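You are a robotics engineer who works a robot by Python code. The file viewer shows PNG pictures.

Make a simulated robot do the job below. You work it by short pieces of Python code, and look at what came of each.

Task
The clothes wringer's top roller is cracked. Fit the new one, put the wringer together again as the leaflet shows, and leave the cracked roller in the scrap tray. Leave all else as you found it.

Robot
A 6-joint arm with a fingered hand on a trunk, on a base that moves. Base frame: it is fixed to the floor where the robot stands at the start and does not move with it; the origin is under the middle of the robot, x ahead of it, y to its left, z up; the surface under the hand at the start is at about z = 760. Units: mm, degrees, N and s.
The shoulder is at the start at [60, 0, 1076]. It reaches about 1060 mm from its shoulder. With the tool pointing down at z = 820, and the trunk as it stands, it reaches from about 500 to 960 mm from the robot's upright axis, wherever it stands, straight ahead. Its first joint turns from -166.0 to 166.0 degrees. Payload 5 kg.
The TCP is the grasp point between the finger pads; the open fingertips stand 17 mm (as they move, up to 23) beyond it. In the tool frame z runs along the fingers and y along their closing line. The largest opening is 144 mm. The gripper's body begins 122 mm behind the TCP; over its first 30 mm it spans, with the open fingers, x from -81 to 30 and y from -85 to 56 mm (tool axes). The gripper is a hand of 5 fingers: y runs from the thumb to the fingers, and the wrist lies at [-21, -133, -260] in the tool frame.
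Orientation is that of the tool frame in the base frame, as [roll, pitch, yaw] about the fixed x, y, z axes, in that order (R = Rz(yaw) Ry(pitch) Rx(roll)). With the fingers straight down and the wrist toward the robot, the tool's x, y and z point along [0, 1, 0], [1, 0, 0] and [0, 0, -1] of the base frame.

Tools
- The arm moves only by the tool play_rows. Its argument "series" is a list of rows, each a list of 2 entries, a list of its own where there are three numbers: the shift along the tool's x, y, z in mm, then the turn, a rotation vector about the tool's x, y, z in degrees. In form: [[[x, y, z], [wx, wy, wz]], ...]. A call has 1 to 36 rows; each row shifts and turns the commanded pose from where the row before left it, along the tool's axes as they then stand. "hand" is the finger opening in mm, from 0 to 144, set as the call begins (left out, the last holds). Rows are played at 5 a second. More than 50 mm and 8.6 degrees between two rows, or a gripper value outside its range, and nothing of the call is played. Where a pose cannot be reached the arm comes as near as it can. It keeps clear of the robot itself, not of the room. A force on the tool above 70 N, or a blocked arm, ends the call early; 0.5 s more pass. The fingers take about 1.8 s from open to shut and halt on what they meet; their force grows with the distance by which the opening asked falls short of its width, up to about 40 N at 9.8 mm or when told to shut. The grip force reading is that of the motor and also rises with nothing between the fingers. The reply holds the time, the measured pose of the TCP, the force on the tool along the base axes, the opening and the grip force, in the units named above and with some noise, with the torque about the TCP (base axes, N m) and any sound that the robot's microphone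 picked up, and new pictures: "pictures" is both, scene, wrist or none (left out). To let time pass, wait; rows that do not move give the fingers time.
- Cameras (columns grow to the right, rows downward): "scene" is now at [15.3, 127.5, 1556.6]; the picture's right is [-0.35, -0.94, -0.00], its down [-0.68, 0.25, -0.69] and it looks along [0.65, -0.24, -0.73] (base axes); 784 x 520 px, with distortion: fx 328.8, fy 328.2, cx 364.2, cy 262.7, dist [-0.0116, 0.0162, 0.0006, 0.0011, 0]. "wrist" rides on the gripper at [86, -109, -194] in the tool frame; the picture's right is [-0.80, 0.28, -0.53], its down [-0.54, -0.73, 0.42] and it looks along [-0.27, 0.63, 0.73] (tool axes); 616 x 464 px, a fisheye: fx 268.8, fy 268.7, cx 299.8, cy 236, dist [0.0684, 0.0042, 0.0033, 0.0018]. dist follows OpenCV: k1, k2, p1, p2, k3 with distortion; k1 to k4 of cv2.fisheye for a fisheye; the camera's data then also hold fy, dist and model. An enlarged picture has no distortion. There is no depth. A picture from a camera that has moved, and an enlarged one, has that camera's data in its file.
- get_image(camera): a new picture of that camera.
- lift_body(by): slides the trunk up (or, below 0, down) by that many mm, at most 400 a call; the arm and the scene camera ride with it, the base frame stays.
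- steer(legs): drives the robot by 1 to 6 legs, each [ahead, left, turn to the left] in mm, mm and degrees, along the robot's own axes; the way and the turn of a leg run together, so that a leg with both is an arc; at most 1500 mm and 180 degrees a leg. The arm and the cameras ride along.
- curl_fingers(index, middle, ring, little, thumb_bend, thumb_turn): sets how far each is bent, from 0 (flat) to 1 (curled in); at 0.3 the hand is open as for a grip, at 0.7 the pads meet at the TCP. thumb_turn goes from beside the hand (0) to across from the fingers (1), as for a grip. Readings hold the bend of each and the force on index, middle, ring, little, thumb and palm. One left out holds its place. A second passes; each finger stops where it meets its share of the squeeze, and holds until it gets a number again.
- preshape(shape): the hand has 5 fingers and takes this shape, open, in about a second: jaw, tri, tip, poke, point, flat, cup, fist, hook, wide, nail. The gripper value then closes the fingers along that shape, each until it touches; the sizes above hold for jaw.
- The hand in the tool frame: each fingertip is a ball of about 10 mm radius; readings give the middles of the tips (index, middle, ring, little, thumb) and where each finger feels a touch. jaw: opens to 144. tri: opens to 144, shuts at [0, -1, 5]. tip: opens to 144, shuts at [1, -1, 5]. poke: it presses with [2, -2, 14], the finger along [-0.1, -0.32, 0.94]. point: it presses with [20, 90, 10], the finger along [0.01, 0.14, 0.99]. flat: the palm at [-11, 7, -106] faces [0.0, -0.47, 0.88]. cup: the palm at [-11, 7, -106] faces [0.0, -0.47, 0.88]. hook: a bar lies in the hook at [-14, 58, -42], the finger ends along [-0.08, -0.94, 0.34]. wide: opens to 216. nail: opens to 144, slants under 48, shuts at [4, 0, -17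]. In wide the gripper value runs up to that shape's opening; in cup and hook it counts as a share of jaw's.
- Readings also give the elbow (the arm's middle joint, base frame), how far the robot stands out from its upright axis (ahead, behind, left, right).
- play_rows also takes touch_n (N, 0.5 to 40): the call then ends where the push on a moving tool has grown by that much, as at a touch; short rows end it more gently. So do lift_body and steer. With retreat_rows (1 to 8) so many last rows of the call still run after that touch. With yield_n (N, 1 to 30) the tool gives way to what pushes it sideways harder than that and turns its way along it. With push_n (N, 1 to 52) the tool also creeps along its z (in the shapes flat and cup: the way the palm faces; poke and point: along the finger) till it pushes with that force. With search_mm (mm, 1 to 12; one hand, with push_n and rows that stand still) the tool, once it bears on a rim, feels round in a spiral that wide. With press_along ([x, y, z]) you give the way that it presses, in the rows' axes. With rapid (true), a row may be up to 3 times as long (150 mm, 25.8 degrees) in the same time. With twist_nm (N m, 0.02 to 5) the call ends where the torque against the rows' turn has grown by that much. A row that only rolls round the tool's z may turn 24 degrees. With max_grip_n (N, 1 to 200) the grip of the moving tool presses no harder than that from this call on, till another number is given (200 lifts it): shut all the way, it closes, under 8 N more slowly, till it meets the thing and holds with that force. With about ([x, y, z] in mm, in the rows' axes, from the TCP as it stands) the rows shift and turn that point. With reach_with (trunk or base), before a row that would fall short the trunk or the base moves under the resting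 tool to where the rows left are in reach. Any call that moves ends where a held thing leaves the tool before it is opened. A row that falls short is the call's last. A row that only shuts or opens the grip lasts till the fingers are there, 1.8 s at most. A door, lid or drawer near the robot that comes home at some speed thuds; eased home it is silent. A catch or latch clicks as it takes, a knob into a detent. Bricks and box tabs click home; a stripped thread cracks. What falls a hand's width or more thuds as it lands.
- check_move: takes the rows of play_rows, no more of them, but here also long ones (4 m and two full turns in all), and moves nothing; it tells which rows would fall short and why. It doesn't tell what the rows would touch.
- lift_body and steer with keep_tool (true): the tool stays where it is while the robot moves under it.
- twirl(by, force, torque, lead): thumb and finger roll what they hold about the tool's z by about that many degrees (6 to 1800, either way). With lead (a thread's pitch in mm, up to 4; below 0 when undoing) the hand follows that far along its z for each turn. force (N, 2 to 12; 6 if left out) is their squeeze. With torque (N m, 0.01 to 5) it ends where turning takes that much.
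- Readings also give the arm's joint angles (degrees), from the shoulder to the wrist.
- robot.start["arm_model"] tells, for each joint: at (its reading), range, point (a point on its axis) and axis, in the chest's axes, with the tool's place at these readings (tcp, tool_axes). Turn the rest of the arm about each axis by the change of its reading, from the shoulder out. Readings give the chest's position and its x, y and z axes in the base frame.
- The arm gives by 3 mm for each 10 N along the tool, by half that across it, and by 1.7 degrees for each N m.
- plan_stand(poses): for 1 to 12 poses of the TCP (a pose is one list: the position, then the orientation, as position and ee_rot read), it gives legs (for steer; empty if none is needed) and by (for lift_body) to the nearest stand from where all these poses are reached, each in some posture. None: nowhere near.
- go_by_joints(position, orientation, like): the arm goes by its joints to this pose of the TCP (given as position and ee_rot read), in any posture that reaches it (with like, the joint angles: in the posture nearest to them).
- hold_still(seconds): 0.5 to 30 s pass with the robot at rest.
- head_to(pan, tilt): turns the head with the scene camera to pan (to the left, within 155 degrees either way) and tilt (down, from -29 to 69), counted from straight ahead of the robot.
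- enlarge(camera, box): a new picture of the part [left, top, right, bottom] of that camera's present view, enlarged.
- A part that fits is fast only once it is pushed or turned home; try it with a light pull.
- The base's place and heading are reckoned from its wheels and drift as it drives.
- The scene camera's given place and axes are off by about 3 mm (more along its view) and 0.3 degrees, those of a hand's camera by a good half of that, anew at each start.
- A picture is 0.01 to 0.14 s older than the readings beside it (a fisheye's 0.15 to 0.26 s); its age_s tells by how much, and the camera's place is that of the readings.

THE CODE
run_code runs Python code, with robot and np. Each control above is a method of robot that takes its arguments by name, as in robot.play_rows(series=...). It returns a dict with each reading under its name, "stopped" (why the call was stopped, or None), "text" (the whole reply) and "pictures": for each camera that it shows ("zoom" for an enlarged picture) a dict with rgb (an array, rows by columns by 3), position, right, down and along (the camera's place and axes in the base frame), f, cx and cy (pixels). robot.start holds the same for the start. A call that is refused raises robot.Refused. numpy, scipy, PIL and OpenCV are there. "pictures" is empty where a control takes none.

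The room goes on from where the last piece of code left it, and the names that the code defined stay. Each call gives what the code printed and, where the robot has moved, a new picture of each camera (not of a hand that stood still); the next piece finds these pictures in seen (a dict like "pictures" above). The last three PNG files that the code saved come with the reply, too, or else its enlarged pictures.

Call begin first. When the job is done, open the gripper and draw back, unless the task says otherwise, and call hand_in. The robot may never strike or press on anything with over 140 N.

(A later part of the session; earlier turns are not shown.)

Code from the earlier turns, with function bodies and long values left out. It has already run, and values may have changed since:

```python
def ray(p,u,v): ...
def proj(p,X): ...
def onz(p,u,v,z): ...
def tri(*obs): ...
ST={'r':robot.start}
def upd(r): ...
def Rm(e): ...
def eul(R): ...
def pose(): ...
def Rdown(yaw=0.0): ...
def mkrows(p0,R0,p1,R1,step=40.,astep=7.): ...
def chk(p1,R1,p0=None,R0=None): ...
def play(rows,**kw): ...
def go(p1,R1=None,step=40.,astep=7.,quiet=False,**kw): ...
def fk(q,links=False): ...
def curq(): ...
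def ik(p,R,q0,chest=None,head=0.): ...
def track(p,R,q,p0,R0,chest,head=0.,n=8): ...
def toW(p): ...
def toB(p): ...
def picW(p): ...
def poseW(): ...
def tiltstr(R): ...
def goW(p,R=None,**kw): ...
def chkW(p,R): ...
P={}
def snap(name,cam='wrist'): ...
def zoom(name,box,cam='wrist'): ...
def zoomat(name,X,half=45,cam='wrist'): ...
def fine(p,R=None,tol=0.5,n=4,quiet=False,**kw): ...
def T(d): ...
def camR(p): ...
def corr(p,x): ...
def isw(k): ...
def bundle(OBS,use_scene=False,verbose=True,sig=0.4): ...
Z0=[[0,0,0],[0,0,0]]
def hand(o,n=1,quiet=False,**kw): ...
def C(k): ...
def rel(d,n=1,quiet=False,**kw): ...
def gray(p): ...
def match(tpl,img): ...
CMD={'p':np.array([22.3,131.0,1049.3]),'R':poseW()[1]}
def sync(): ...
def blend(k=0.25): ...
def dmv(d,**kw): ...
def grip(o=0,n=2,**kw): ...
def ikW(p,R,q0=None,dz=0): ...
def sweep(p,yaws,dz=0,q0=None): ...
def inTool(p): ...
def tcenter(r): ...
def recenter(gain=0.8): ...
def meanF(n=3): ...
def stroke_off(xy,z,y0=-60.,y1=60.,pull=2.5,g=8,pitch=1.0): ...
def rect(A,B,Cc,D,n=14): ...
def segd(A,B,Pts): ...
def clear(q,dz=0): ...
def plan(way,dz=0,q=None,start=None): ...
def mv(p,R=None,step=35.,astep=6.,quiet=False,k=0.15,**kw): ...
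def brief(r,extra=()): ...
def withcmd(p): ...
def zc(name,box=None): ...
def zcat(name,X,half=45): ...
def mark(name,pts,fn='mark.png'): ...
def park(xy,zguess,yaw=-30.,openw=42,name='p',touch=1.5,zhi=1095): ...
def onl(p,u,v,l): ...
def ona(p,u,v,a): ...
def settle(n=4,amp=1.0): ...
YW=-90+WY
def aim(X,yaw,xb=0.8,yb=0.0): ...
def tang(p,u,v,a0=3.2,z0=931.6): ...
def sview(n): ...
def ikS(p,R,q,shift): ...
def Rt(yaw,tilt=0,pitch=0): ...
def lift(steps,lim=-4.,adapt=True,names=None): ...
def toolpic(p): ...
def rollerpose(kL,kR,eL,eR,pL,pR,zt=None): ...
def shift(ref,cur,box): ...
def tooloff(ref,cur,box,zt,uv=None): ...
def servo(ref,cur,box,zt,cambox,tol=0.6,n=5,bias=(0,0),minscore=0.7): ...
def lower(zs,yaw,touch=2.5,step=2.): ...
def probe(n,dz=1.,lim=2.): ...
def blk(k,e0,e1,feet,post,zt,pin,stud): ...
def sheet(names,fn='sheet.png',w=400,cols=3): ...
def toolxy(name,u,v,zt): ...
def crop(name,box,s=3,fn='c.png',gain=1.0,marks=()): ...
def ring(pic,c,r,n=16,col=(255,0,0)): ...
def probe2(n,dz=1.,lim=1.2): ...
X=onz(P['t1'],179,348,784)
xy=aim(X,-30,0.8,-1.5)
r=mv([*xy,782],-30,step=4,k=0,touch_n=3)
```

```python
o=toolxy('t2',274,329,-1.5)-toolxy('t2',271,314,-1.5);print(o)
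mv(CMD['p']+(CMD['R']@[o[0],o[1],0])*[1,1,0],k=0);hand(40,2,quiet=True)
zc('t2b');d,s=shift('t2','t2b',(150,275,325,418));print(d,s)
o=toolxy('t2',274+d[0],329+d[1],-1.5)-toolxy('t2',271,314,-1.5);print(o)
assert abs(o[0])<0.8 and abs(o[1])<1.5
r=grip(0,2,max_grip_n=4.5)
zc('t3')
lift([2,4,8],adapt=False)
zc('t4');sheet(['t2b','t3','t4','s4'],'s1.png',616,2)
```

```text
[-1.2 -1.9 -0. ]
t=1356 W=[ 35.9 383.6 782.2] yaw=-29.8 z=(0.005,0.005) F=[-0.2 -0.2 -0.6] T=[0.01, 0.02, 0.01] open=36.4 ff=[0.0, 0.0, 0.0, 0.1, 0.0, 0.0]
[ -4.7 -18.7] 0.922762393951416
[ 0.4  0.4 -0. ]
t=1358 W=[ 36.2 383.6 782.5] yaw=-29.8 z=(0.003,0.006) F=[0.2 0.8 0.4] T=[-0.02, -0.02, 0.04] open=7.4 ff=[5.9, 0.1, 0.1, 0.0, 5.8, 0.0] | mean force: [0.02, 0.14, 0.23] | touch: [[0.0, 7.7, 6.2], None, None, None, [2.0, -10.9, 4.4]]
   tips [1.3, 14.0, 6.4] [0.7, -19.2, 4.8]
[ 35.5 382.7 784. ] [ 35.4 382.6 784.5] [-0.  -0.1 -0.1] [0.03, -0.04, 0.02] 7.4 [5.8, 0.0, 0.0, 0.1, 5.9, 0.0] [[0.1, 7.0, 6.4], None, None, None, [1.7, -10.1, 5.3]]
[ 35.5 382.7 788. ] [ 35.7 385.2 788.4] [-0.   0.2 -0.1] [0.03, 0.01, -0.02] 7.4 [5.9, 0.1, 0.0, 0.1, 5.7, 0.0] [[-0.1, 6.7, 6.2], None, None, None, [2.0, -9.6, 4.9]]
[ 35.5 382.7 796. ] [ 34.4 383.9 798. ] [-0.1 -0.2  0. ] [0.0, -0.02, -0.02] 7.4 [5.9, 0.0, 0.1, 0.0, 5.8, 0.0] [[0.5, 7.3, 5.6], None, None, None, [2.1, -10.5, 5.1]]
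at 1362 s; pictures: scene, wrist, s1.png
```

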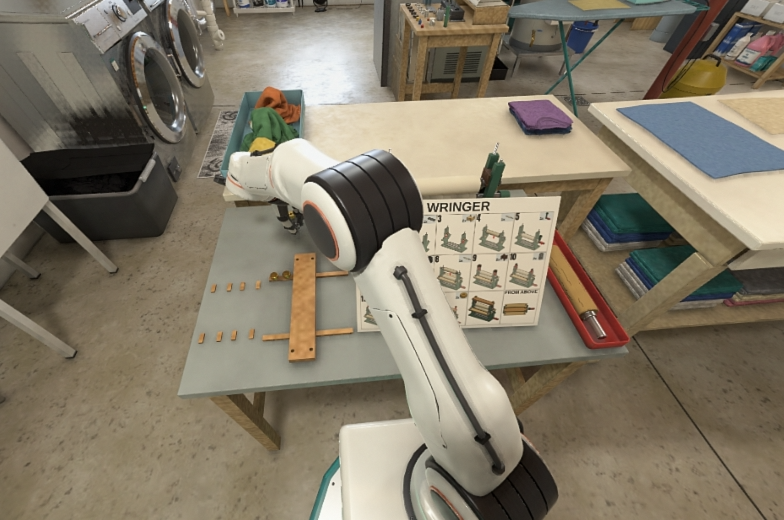

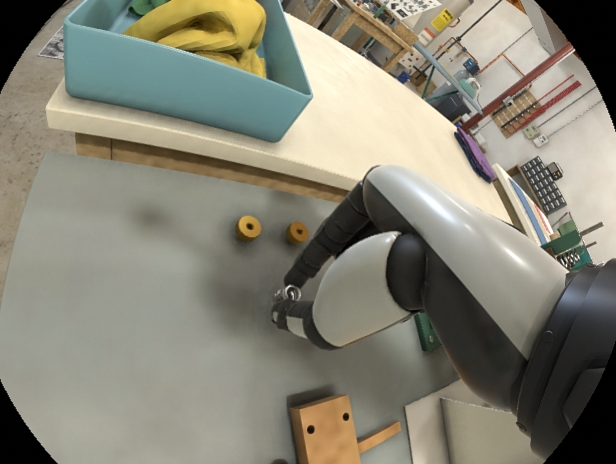

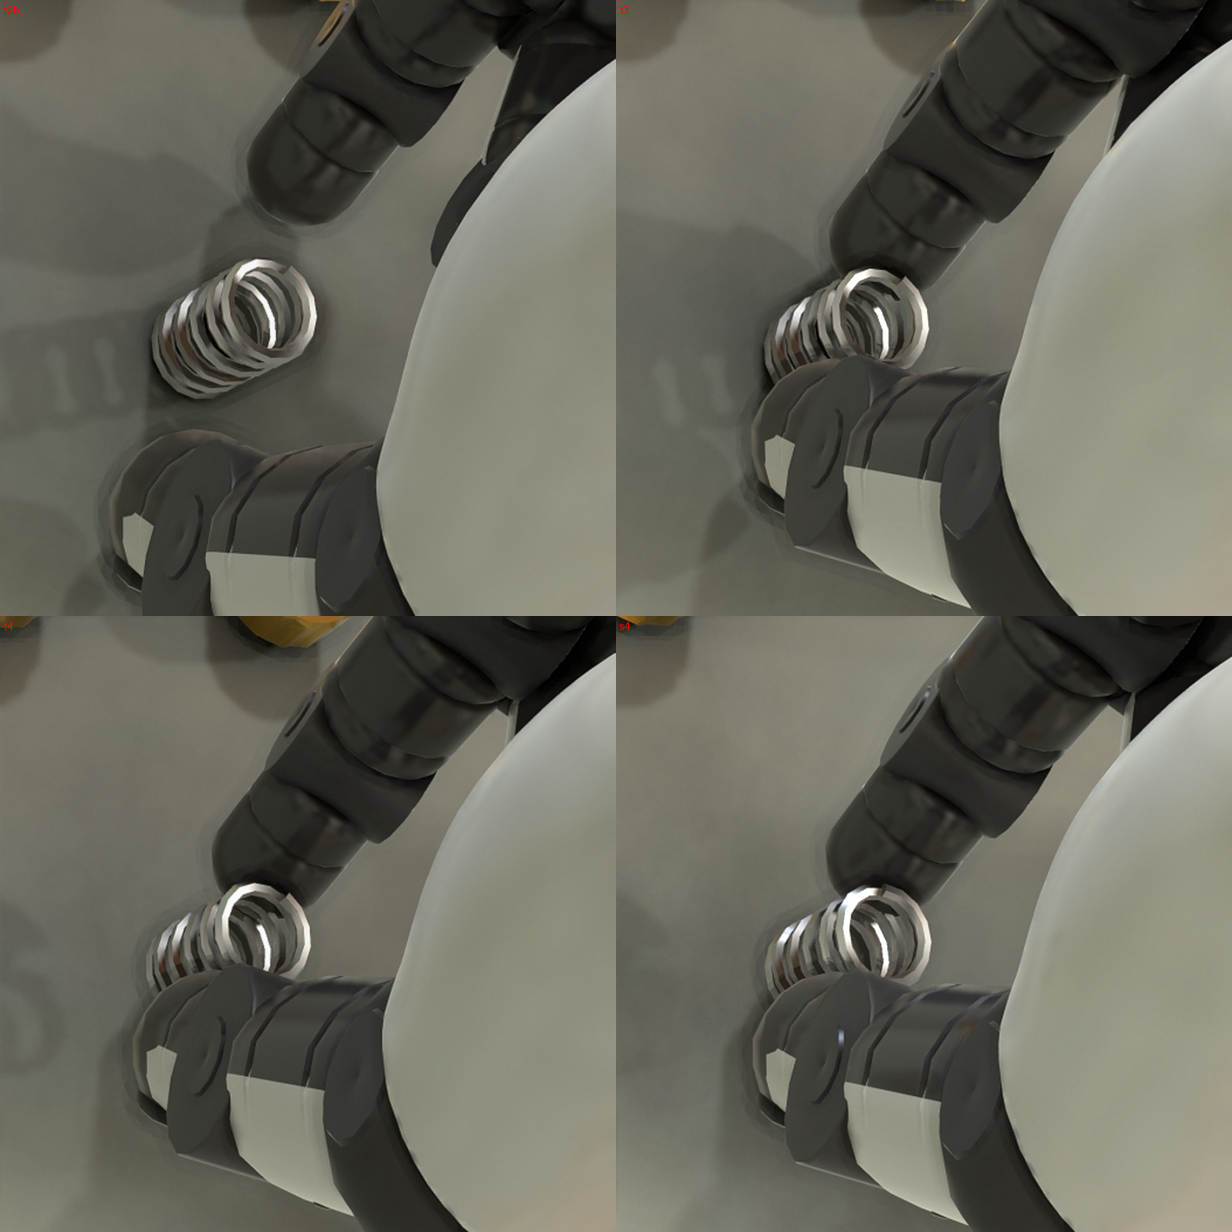

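```python
for i in range(3):
    r=upd(robot.play_rows(series=[Z0]*10));zc('t5');print(shift('t4','t5',(215,265,315,345)),r['opening'],r['finger forces'],r.get('touch'))
```

```text
(array([ 0., -0.]), 0.9998322129249573) 7.4 [6.0, 0.0, 0.1, 0.1, 5.7, 0.1] [[-0.7, 7.2, 6.2], None, None, None, [2.5, -10.5, 4.8]]
(array([1.8, 0.3]), 0.9835669994354248) 6.4 [6.3, 0.0, 0.0, 0.1, 6.2, 0.0] [[0.2, 6.3, 6.2], None, None, None, [2.1, -9.7, 4.9]]
(array([1.8, 0.3]), 0.9835699200630188) 6.9 [6.5, 0.0, 0.0, 0.0, 6.5, 0.0] [[0.0, 7.1, 6.2], None, None, None, [2.6, -9.6, 4.9]]
at 1368 s; pictures: scene, wrist, 1319_zoom.png, 1321_zoom.png, 1323_zoom.png
```

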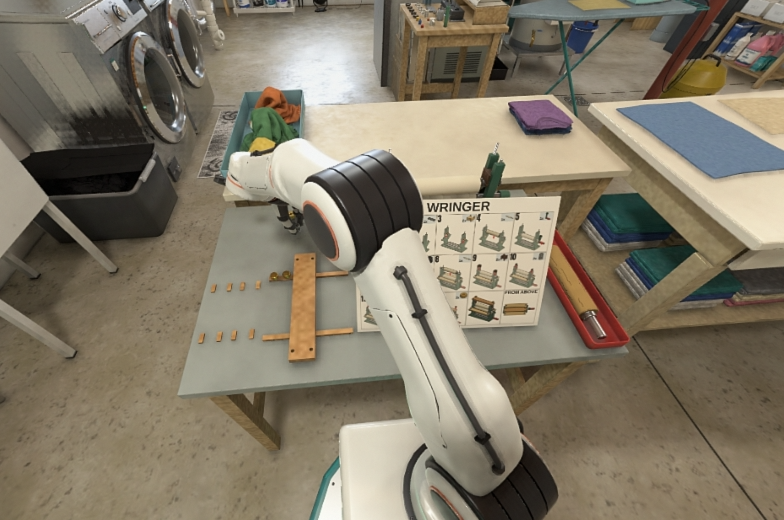

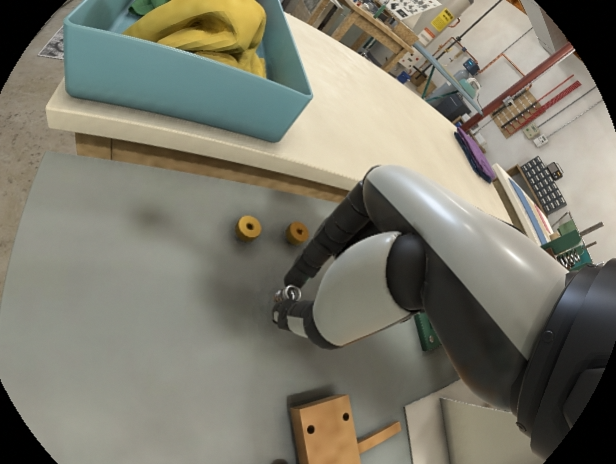

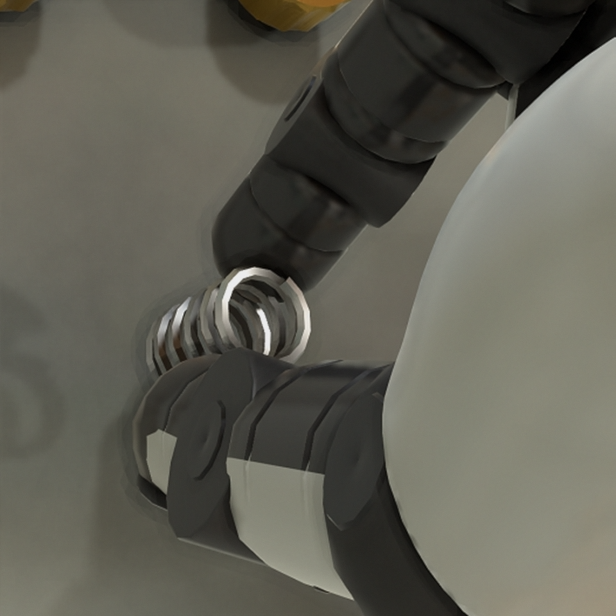

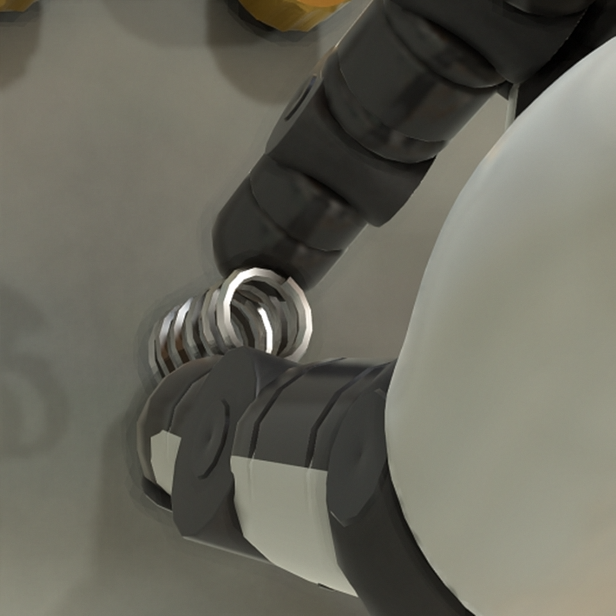

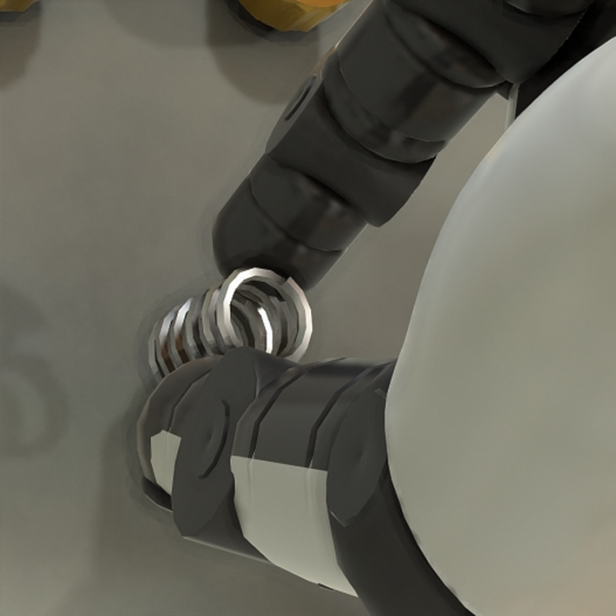

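```python
r=mv([35.5,382,860],-30,step=20,quiet=True)
r=mv([20,330,1080],-30,quiet=True)
r=mv([3.2,131.4,1082],YW,quiet=True)
plan([((6,-128,1082),YW),((6,-128,988),YW)])
r=mv([5.5,-128.5,1082],YW)
r=mv([5.5,-128.5,1045],YW,step=15,quiet=True);settle()
print(ST['r'].get('touch'))
zc('t5');zc('t6',[215,265,315,365])
sheet(['t5','t6'],'s1.png',616,2)
```

```text
[   6. -128. 1082.] yaw=-89.6 [  9.1  30.7  53.5 -71.1 108.2  44.4] err 0.0 minJ6 108 {'leaf': (152, 'palm'), 'wr': (70, 'thumb'), 'bin': (393, 'thumb')}
[   6. -128.  988.] yaw=-89.6 [  9.1  29.2  68.9 -65.2  93.2  59.6] err 0.0 minJ6 93 {'leaf': (106, 'palm'), 'wr': (-9, 'thumb'), 'bin': (491, 'cam')}
t=1377 W=[   6.8 -127.2 1079.3] yaw=-89.4 z=(-0.004,0.003) F=[-0.5  0.1 -1.2] T=[0.04, -0.01, 0.0] open=8.5 ff=[5.9, 0.0, 0.0, 0.0, 5.8, 0.1] | touch: [[0.3, 6.8, 6.0], None, None, None, [1.5, -9.9, 5.1]]
  settle [-0.1 -0.3 -0.4] [0.2, -0.2, -0.16]
[[0.5, 7.3, 5.9], None, None, None, [1.3, -9.6, 5.4]]
at 1380 s; pictures: scene, wrist, s1.png
```

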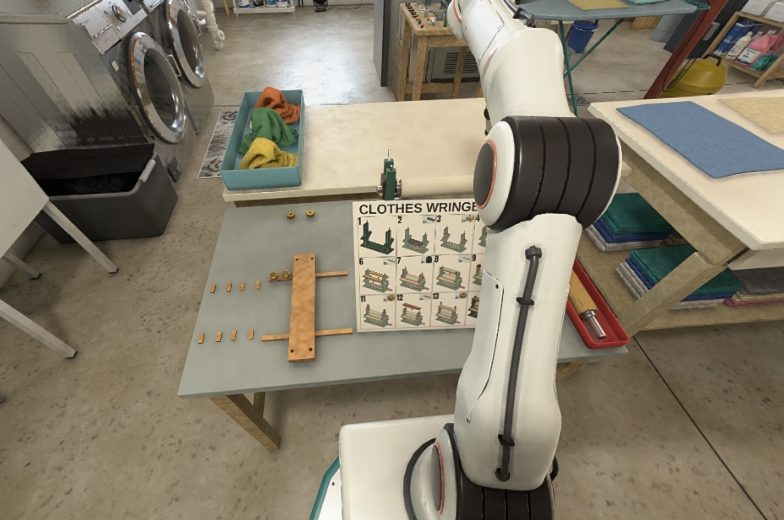

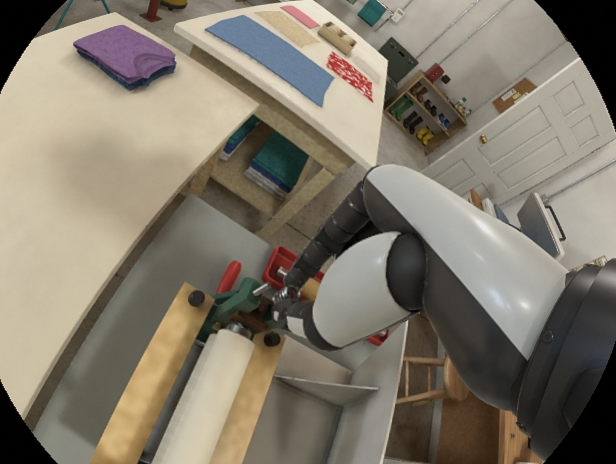

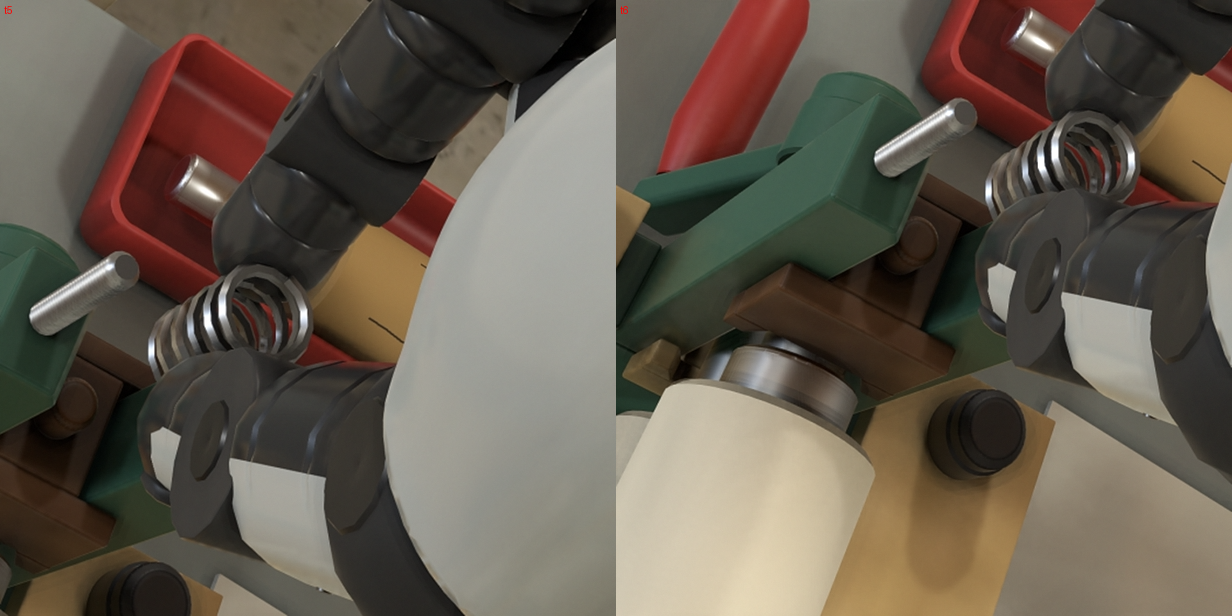

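```python
peg=onz(P['t6'],303,240,976.5);stud=onz(P['t6'],349,116,1030.5)
print(peg,onz(P['t5'],78,402,976.5),stud,onz(P['t5'],127,268,1030.5))
top=toolxy('t5',266,314,-1.5);print(top)
mk=ring(P['t6'],peg,4.5,col=(0,255,255))+ring(P['t6'],peg-[0,0,9],5,col=(255,255,0))
t6=toolpic(P['t6']);mk+=ring(t6,top,7.9)+ring(t6,top+[0,0,23],7.9,col=(0,255,0))
crop('t6',(230,80,550,320),3,'c.png',1.5,mk)
```

```text
[   6.2 -130.2  976.5] [   6.  -130.3  976.5] [  24.6 -129.2 1030.5] [  24.6 -129.6 1030.5]
[ 1.6 -1.8 -1.5]
at 1380 s; pictures: c.png
```

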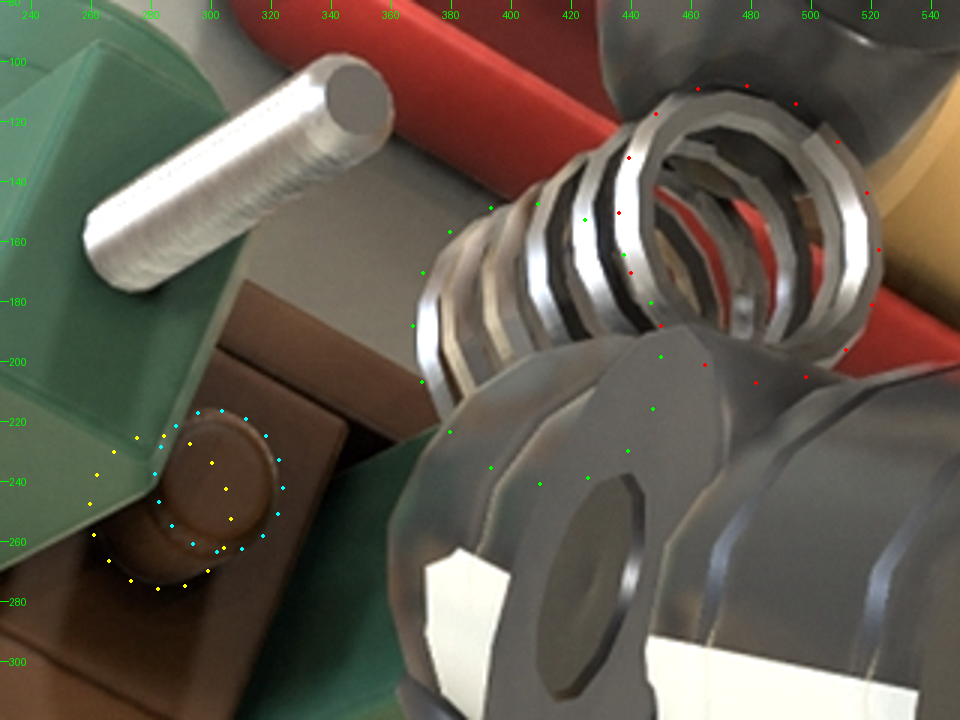

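```python
pegR=np.array([6.1,-130.2]);studR=np.array([24.6,-129.4])
sp=np.array([1.5,-1.7,0])
xy=pegR-(Rdown(YW)@sp)[:2];print(xy)
r=mv([*xy,1020],YW,step=8,quiet=True,k=0)
lower([1010,1002],YW,step=2)
zc('t7');d,s=shift('s7','t7',(225,165,285,215));print(d,s)
print(onz(P['t7'],266+d[0],186+d[1],1030.5),shift('t5','t7',(220,262,318,345)))
sheet(['t7','s7'],'s1.png',616,2)
```

```text
[   4.6 -131.9]
[   4.6 -131.9 1010. ] [   5.4 -133.5 1008.6] [-0.1  0.3 -0.1] [0.01, 0.03, 0.0] 8.5 [5.8, 0.0, 0.0, 0.0, 5.8, 0.0] 
[   4.6 -131.9 1002. ] [   5.5 -132.6 1000.4] [ 0.3 -0.1  0. ] [-0.03, 0.0, 0.0] 8.5 [5.8, 0.1, 0.0, 0.0, 5.8, 0.0] 
[-7.7 13.4] 0.7974522709846497
[  24.3 -128.7 1030.5] (array([-0.1, -0.1]), 0.8872981667518616)
at 1385 s; pictures: scene, wrist, s1.png
```

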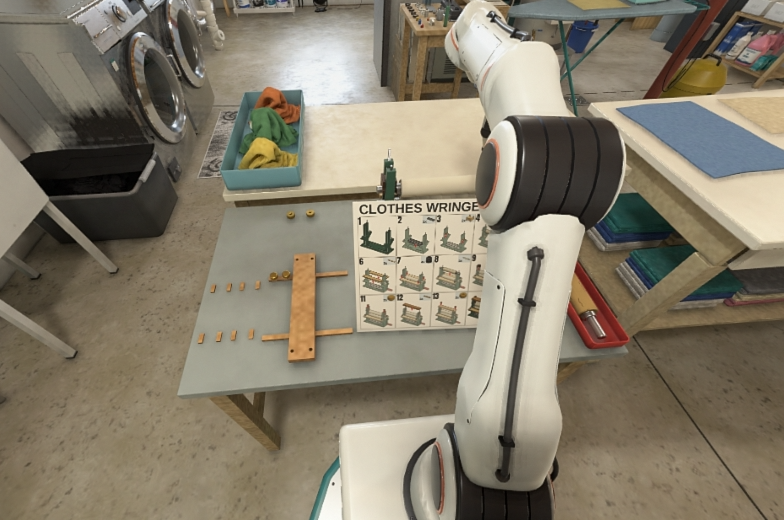

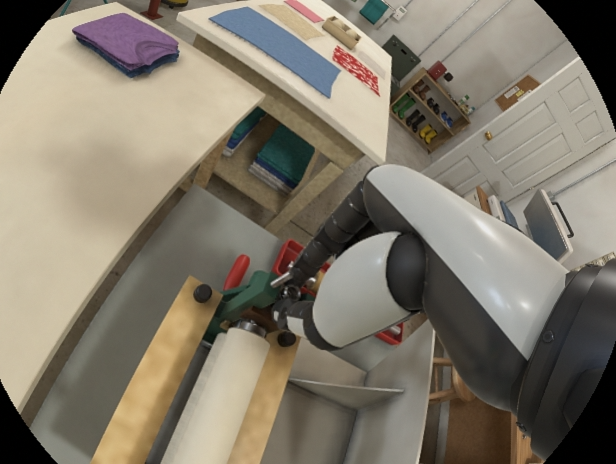

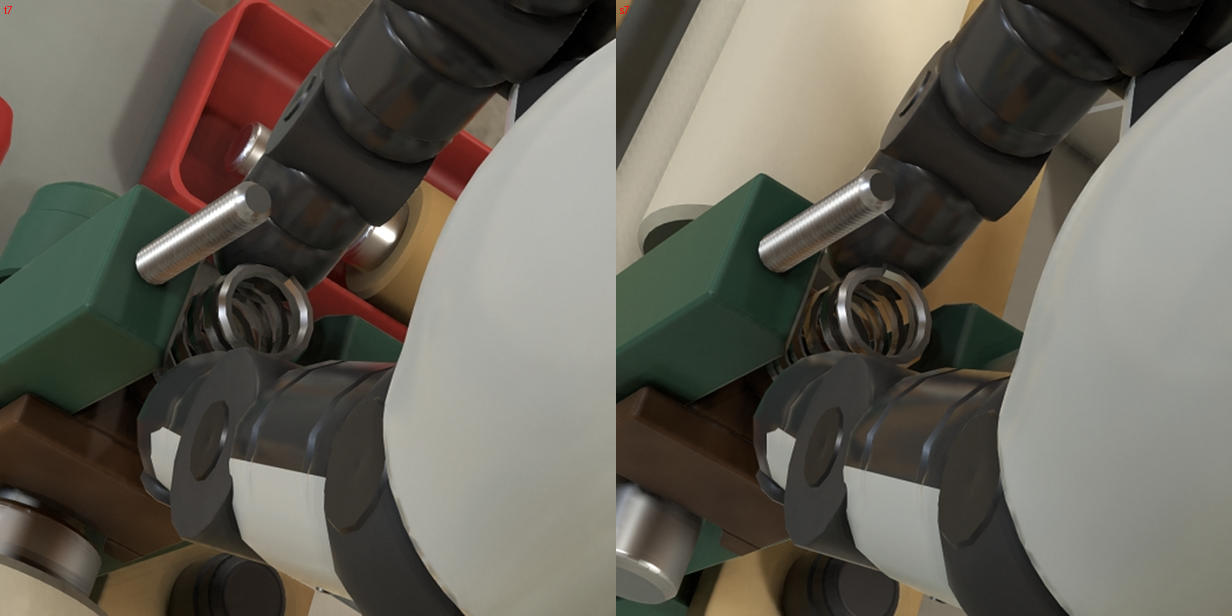

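```python
dmv([-0.3,0.9,0],k=0,quiet=True)
ok=probe2(15,lim=1.2)
zc('t9');sheet(['t9','f2'],'s1.png',616,2)
```

```text
[   4.3 -131.  1001. ] [   5.9 -129.5  998.9] [ 0.2 -0.1 -0.2] 8.5 5.8 5.8 [ 1.1 -1.3  5.4]
[   4.3 -131.  1000. ] [   3.8 -130.8  999.6] [-0.2 -0.4 -0.2] 8.5 5.8 5.8 [ 0.5 -1.   5.4]
[   4.3 -131.   999. ] [   3.7 -130.5  997. ] [ 0.1  0.  -0.2] 8.5 5.7 5.9 [ 0.5 -1.1  5.7]
[   4.3 -131.   998. ] [   4.3 -129.7  996.8] [0. 0. 0.] 8.5 5.7 5.8 [ 0.7 -1.4  5.8]
[   4.3 -131.   997. ] [   3.9 -130.   996.1] [ 0. -0. -0.] 8.6 5.8 5.7 [ 1.8 -1.3  5.2]
[   4.3 -131.   996. ] [   3.9 -130.   996.1] [0.4 0.1 0.1] 8.5 5.9 5.7 [ 0.5 -1.7  5.7]
[   4.3 -131.   995. ] [   5.4 -129.8  994.9] [ 0.1 -0.4  0.1] 8.5 5.8 5.7 [ 1.1 -1.5  5.5]
[   4.3 -131.   994. ] [   4.6 -130.8  993.8] [-0.1 -0.2  0.1] 8.5 5.8 5.9 [ 1.  -1.6  5.6]
[   4.3 -131.   993. ] [   4.4 -132.2  991.5] [ 0.2 -0.2 -0.2] 8.1 5.7 5.7 [ 0.6 -1.2  4.8]
[   4.3 -131.   992. ] [   4.9 -131.5  990.9] [ 0.  -0.2 -0.4] 8.1 5.7 5.7 [ 0.3 -1.8  5.8]
[   4.3 -131.   991. ] [   4.1 -131.2  991. ] [ 0.2 -0.1 -0.1] 8.1 5.6 5.7 [ 0.6 -2.   5.3]
[   4.3 -131.   990. ] [   4.6 -130.7  988.9] [-0.1  0.  -0.2] 8.2 5.5 5.5 [ 0.9 -1.5  6. ]
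[   4.3 -131.   989. ] [   4.5 -131.1  989. ] [-0.2 -0.1  0.9] 8.3 5.6 5.7 [ 0.9 -1.5  5.6]
[   4.3 -131.   988. ] [   4.5 -131.1  989. ] [ 0.2 -0.2  1.2] 8.2 5.8 5.8 [ 0.6 -1.8  5.7]
[   4.3 -131.   987. ] [   4.5 -131.   988.6] [-0.3  0.2  2. ] 8.2 6.0 6.0 [ 1.5 -1.2  5.6]
at 1404 s; pictures: scene, wrist, s1.png
```

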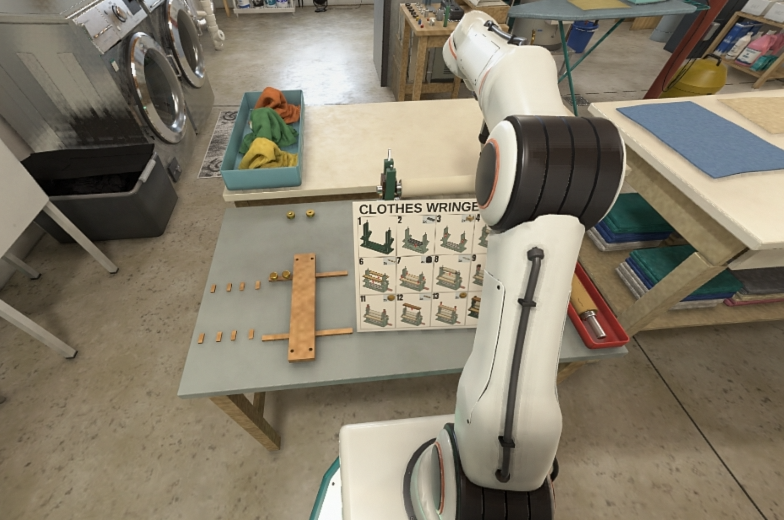

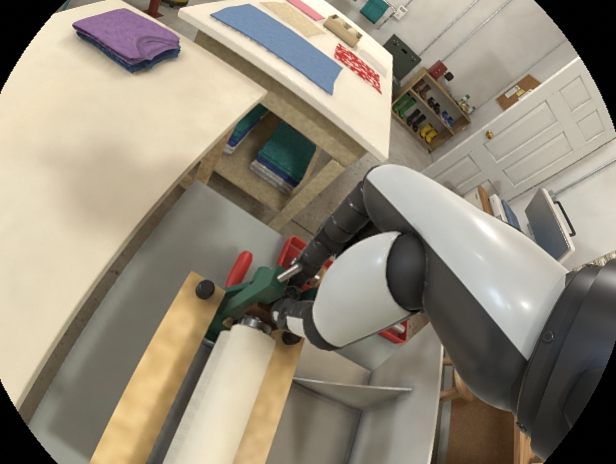

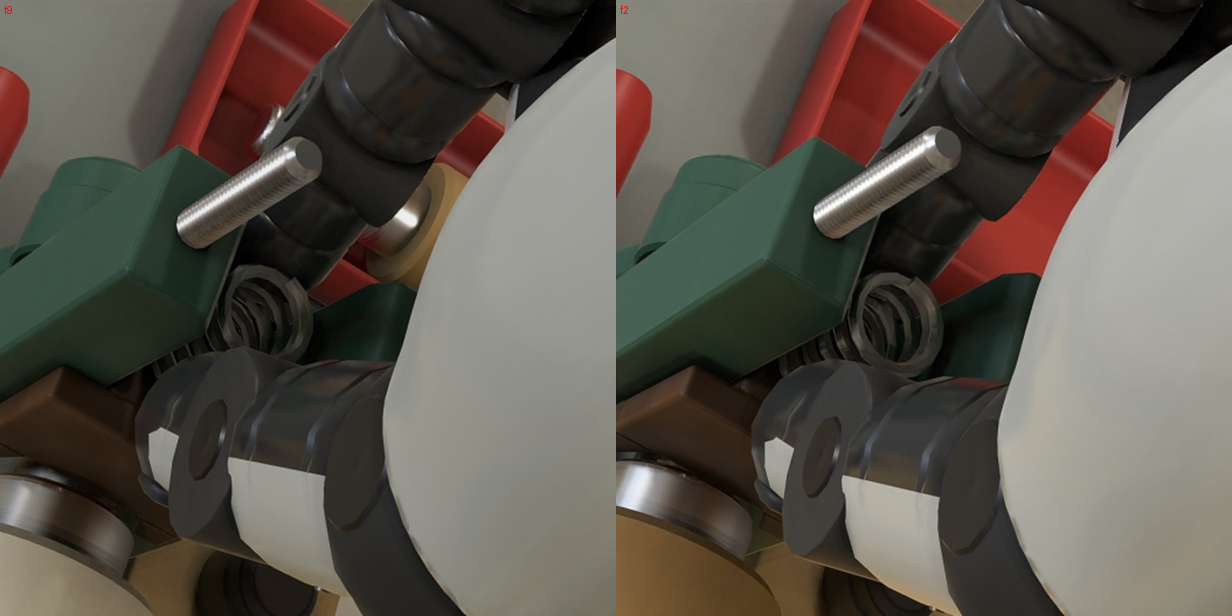

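```python
dmv([0,0,1.2],k=0,quiet=True)
hand(22,2);hand(36,2)
zc('t10')
r=mv([*CMD['p'][:2],1010],step=5,quiet=True,k=0,touch_n=4);print(r['stopped'])
r=mv([*CMD['p'][:2],1045],step=12,quiet=True,k=0)
zc('t11',[215,265,315,365])
sheet(['t10','f1','t11','t6'],'s1.png',616,2)
sheet([n for n in ['c6','c7','c8','c9','c10','c11','d3','d4','d8'] if n in P],'s2.png',400,3)
```

```text
t=1406 W=[   4.5 -130.9  988.7] yaw=-89.3 z=(0.003,0.005) F=[-0.5 -0.1 -1. ] T=[-0.02, -0.03, 0.01] open=24.7 ff=[0.0, 0.0, 0.1, 0.1, 0.0, 0.0] | mean force: [0.06, -0.1, 0.27] | fingertips: [[0.7, 20.4, 5.8], [-11.9, -3.1, -70.1], [-35.0, -11.0, -78.8], [-50.7, -12.2, -87.6], [-0.1, -23.1, 3.7]]
t=1406 W=[   4.5 -130.9  988.6] yaw=-89.3 z=(0.003,0.005) F=[-0.1  1.  -0.1] T=[-0.01, -0.0, -0.02] open=37.4 ff=[0.1, 0.1, 0.0, 0.0, 0.0, 0.0] | mean force: [-0.08, 0.31, -0.22] | fingertips: [[-0.1, 28.1, 5.7], [-11.8, -4.5, -67.2], [-35.7, -9.6, -78.6], [-51.7, -11.7, -88.4], [0.3, -29.2, 4.6]]
None
at 1409 s; pictures: scene, wrist, s1.png, s2.png
```

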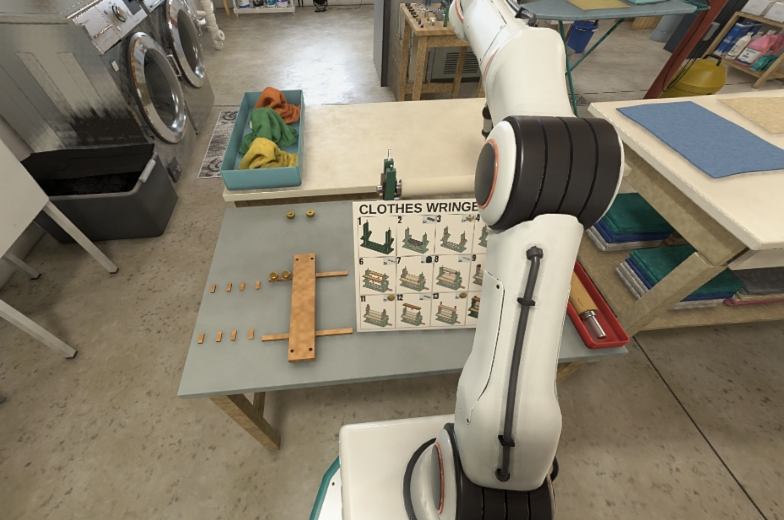

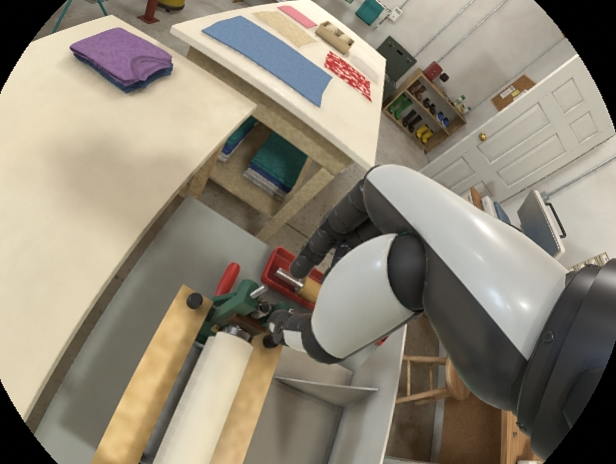

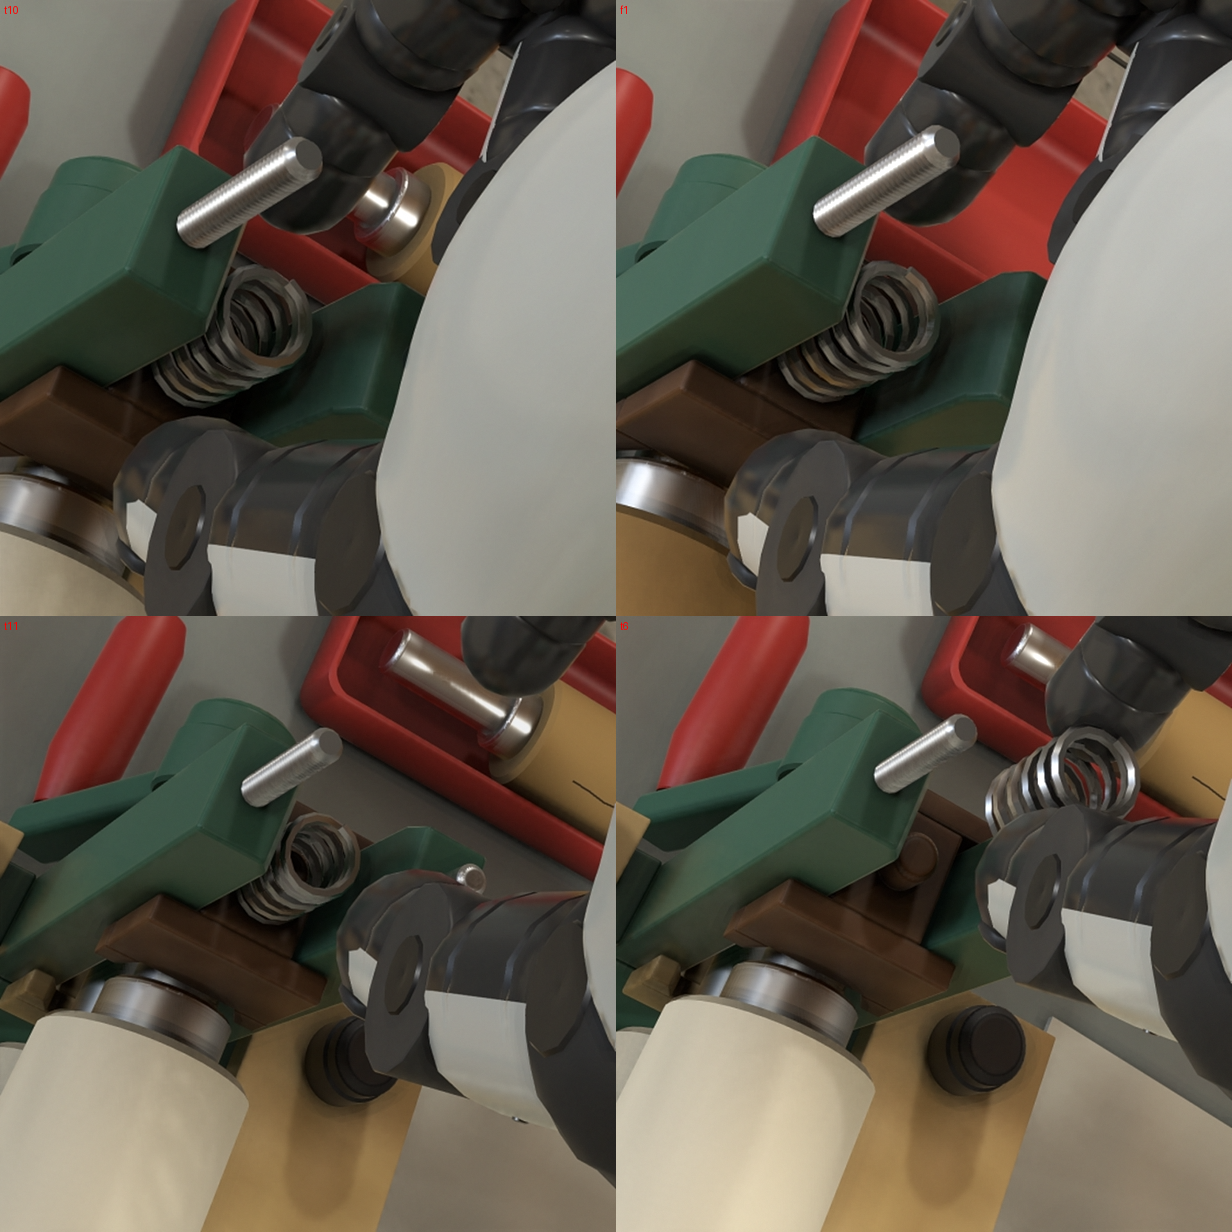

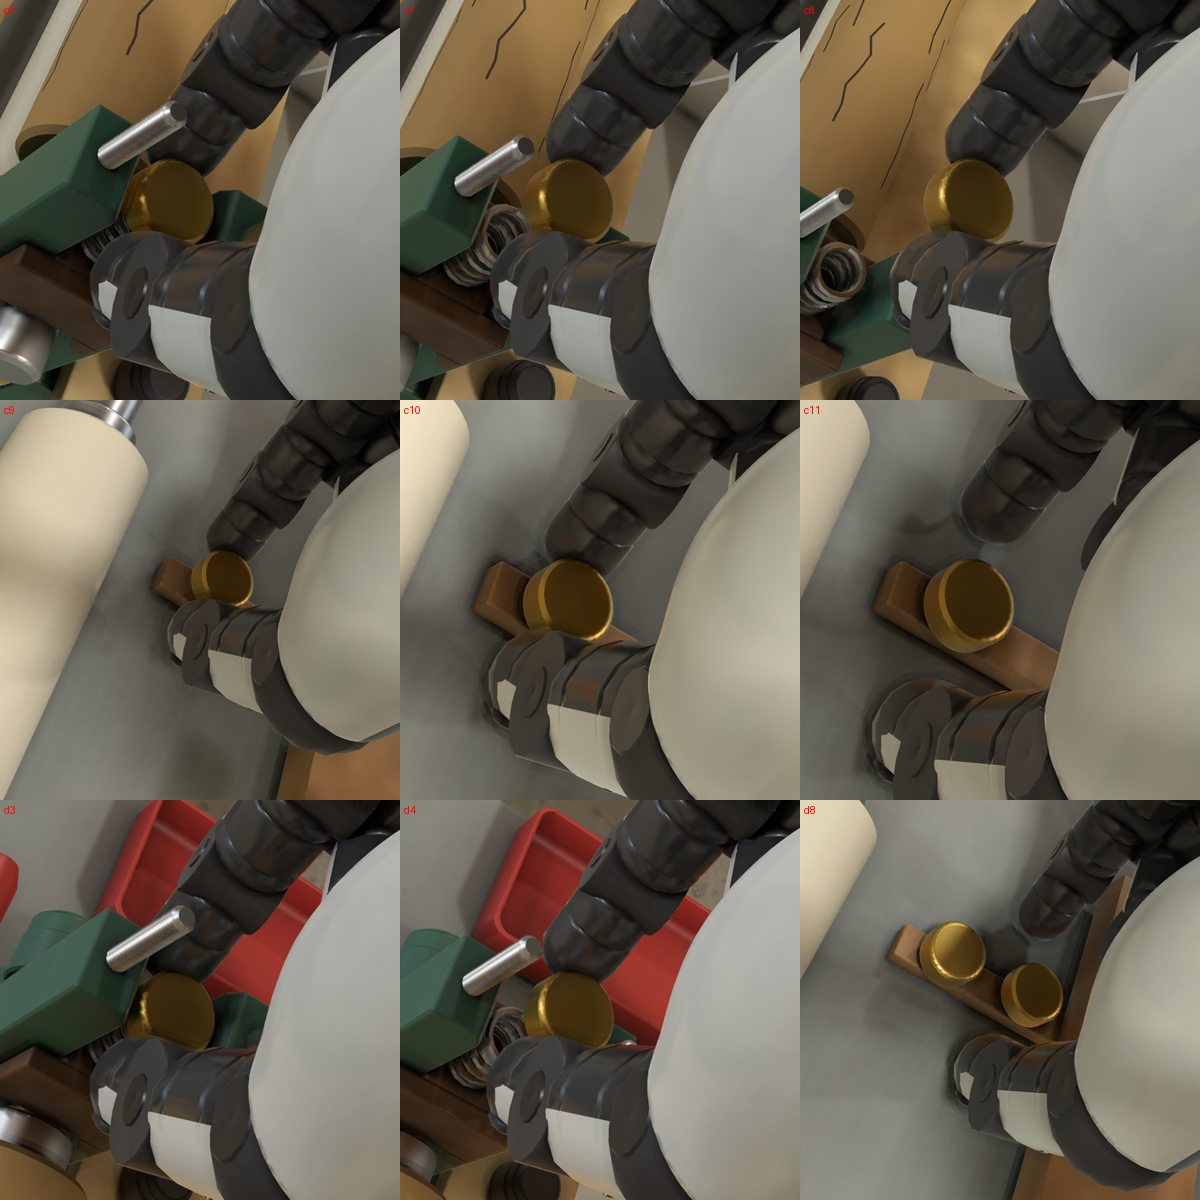

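```python
r=mv([4.3,-131,1082],YW,quiet=True)
r=mv([3.2,131.4,1082],YW,quiet=True)
r=mv([10,300,1082],-30,quiet=True);hand(42,1,quiet=True)
plan([((-20,330,1078),0),((-130,440.5,1000),0),((-130,440.5,781),0)])
r=mv([-20,330,1078],0,quiet=True)
r=mv([-130,440.5,1000],0,quiet=True)
r=mv([-130,440.5,850],0,quiet=True)
r=mv([-130,440.5,812],0,step=15,quiet=True);settle()
zc('u1');sheet(['u1'],'s1.png',616,2)
```

```text
[ -20.  330. 1078.] yaw=0.0 [-23.6  10.8  81.7 -34.6  63.5  12.6] err 0.0 minJ6 64 {'leaf': (131, 'thumb'), 'wr': (142, 'palm'), 'bin': (324, 'palm')}
[-130.   440.5 1000. ] yaw=0.0 [-41.1   5.9  98.5 -46.8  59.   40.2] err 0.0 minJ6 59 {'leaf': (129, 'thumb'), 'wr': (163, 'palm'), 'bin': (326, 'palm')}
[-130.   440.5  781. ] yaw=0.0 [-41.1  20.  113.5 -64.5  33.2  79.1] err 0.0 minJ6 33 {'leaf': (128, 'palm'), 'wr': (212, 'palm'), 'bin': (301, 'palm')}
  settle [ 1.1  1.  -0.5] [-0.2, -0.0, 0.1]
at 1423 s; pictures: scene, wrist, s1.png
```

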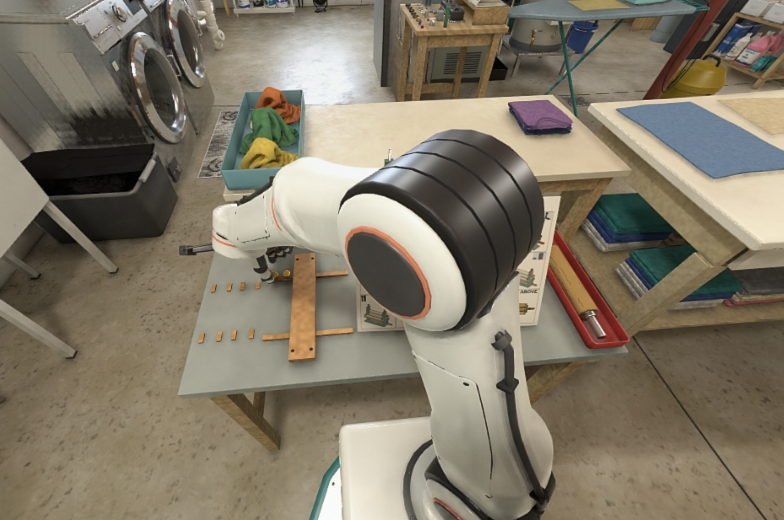

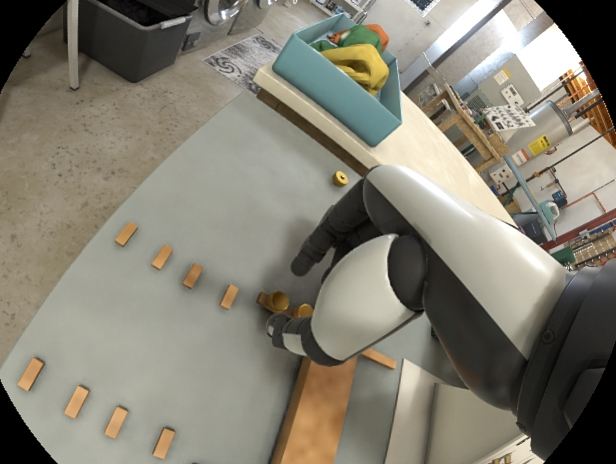

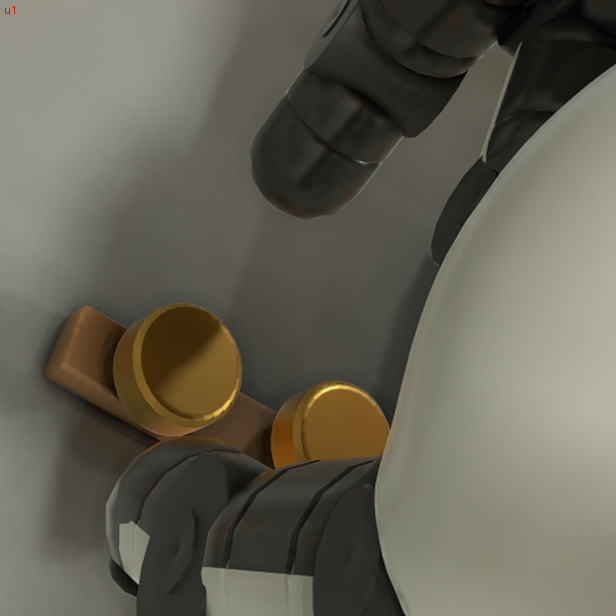

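```python
X=onz(P['u1'],190,362,782);xy=aim(X,0,1.0,-1.0);print(X,xy)
r=mv([*xy,795],0,step=8,quiet=True,k=0)
r=mv([*xy,781],0,step=4,k=0,touch_n=3);hand(42,1,quiet=True)
zc('u2');print(tooloff('c11','u2',(185,235,335,395),0))
sheet(['u2','c11','c10','c7'],'s1.png',616,2)
```

```text
[-128.8  438.6  782. ] [-127.8  437.6]
t=1426 W=[-129.   437.1  780.4] yaw=-0.1 z=(0.003,-0.000) F=[0.8 0.2 0. ] T=[0.0, 0.03, -0.02] open=43.3 ff=[0.0, 0.1, 0.1, 0.1, 0.1, 0.0]
  match 0.87 px [-10.6   4.1] tool offset [ 1.4 -1.5  0. ]
[ 1.4 -1.5  0. ]
at 1426 s; pictures: scene, wrist, s1.png
```

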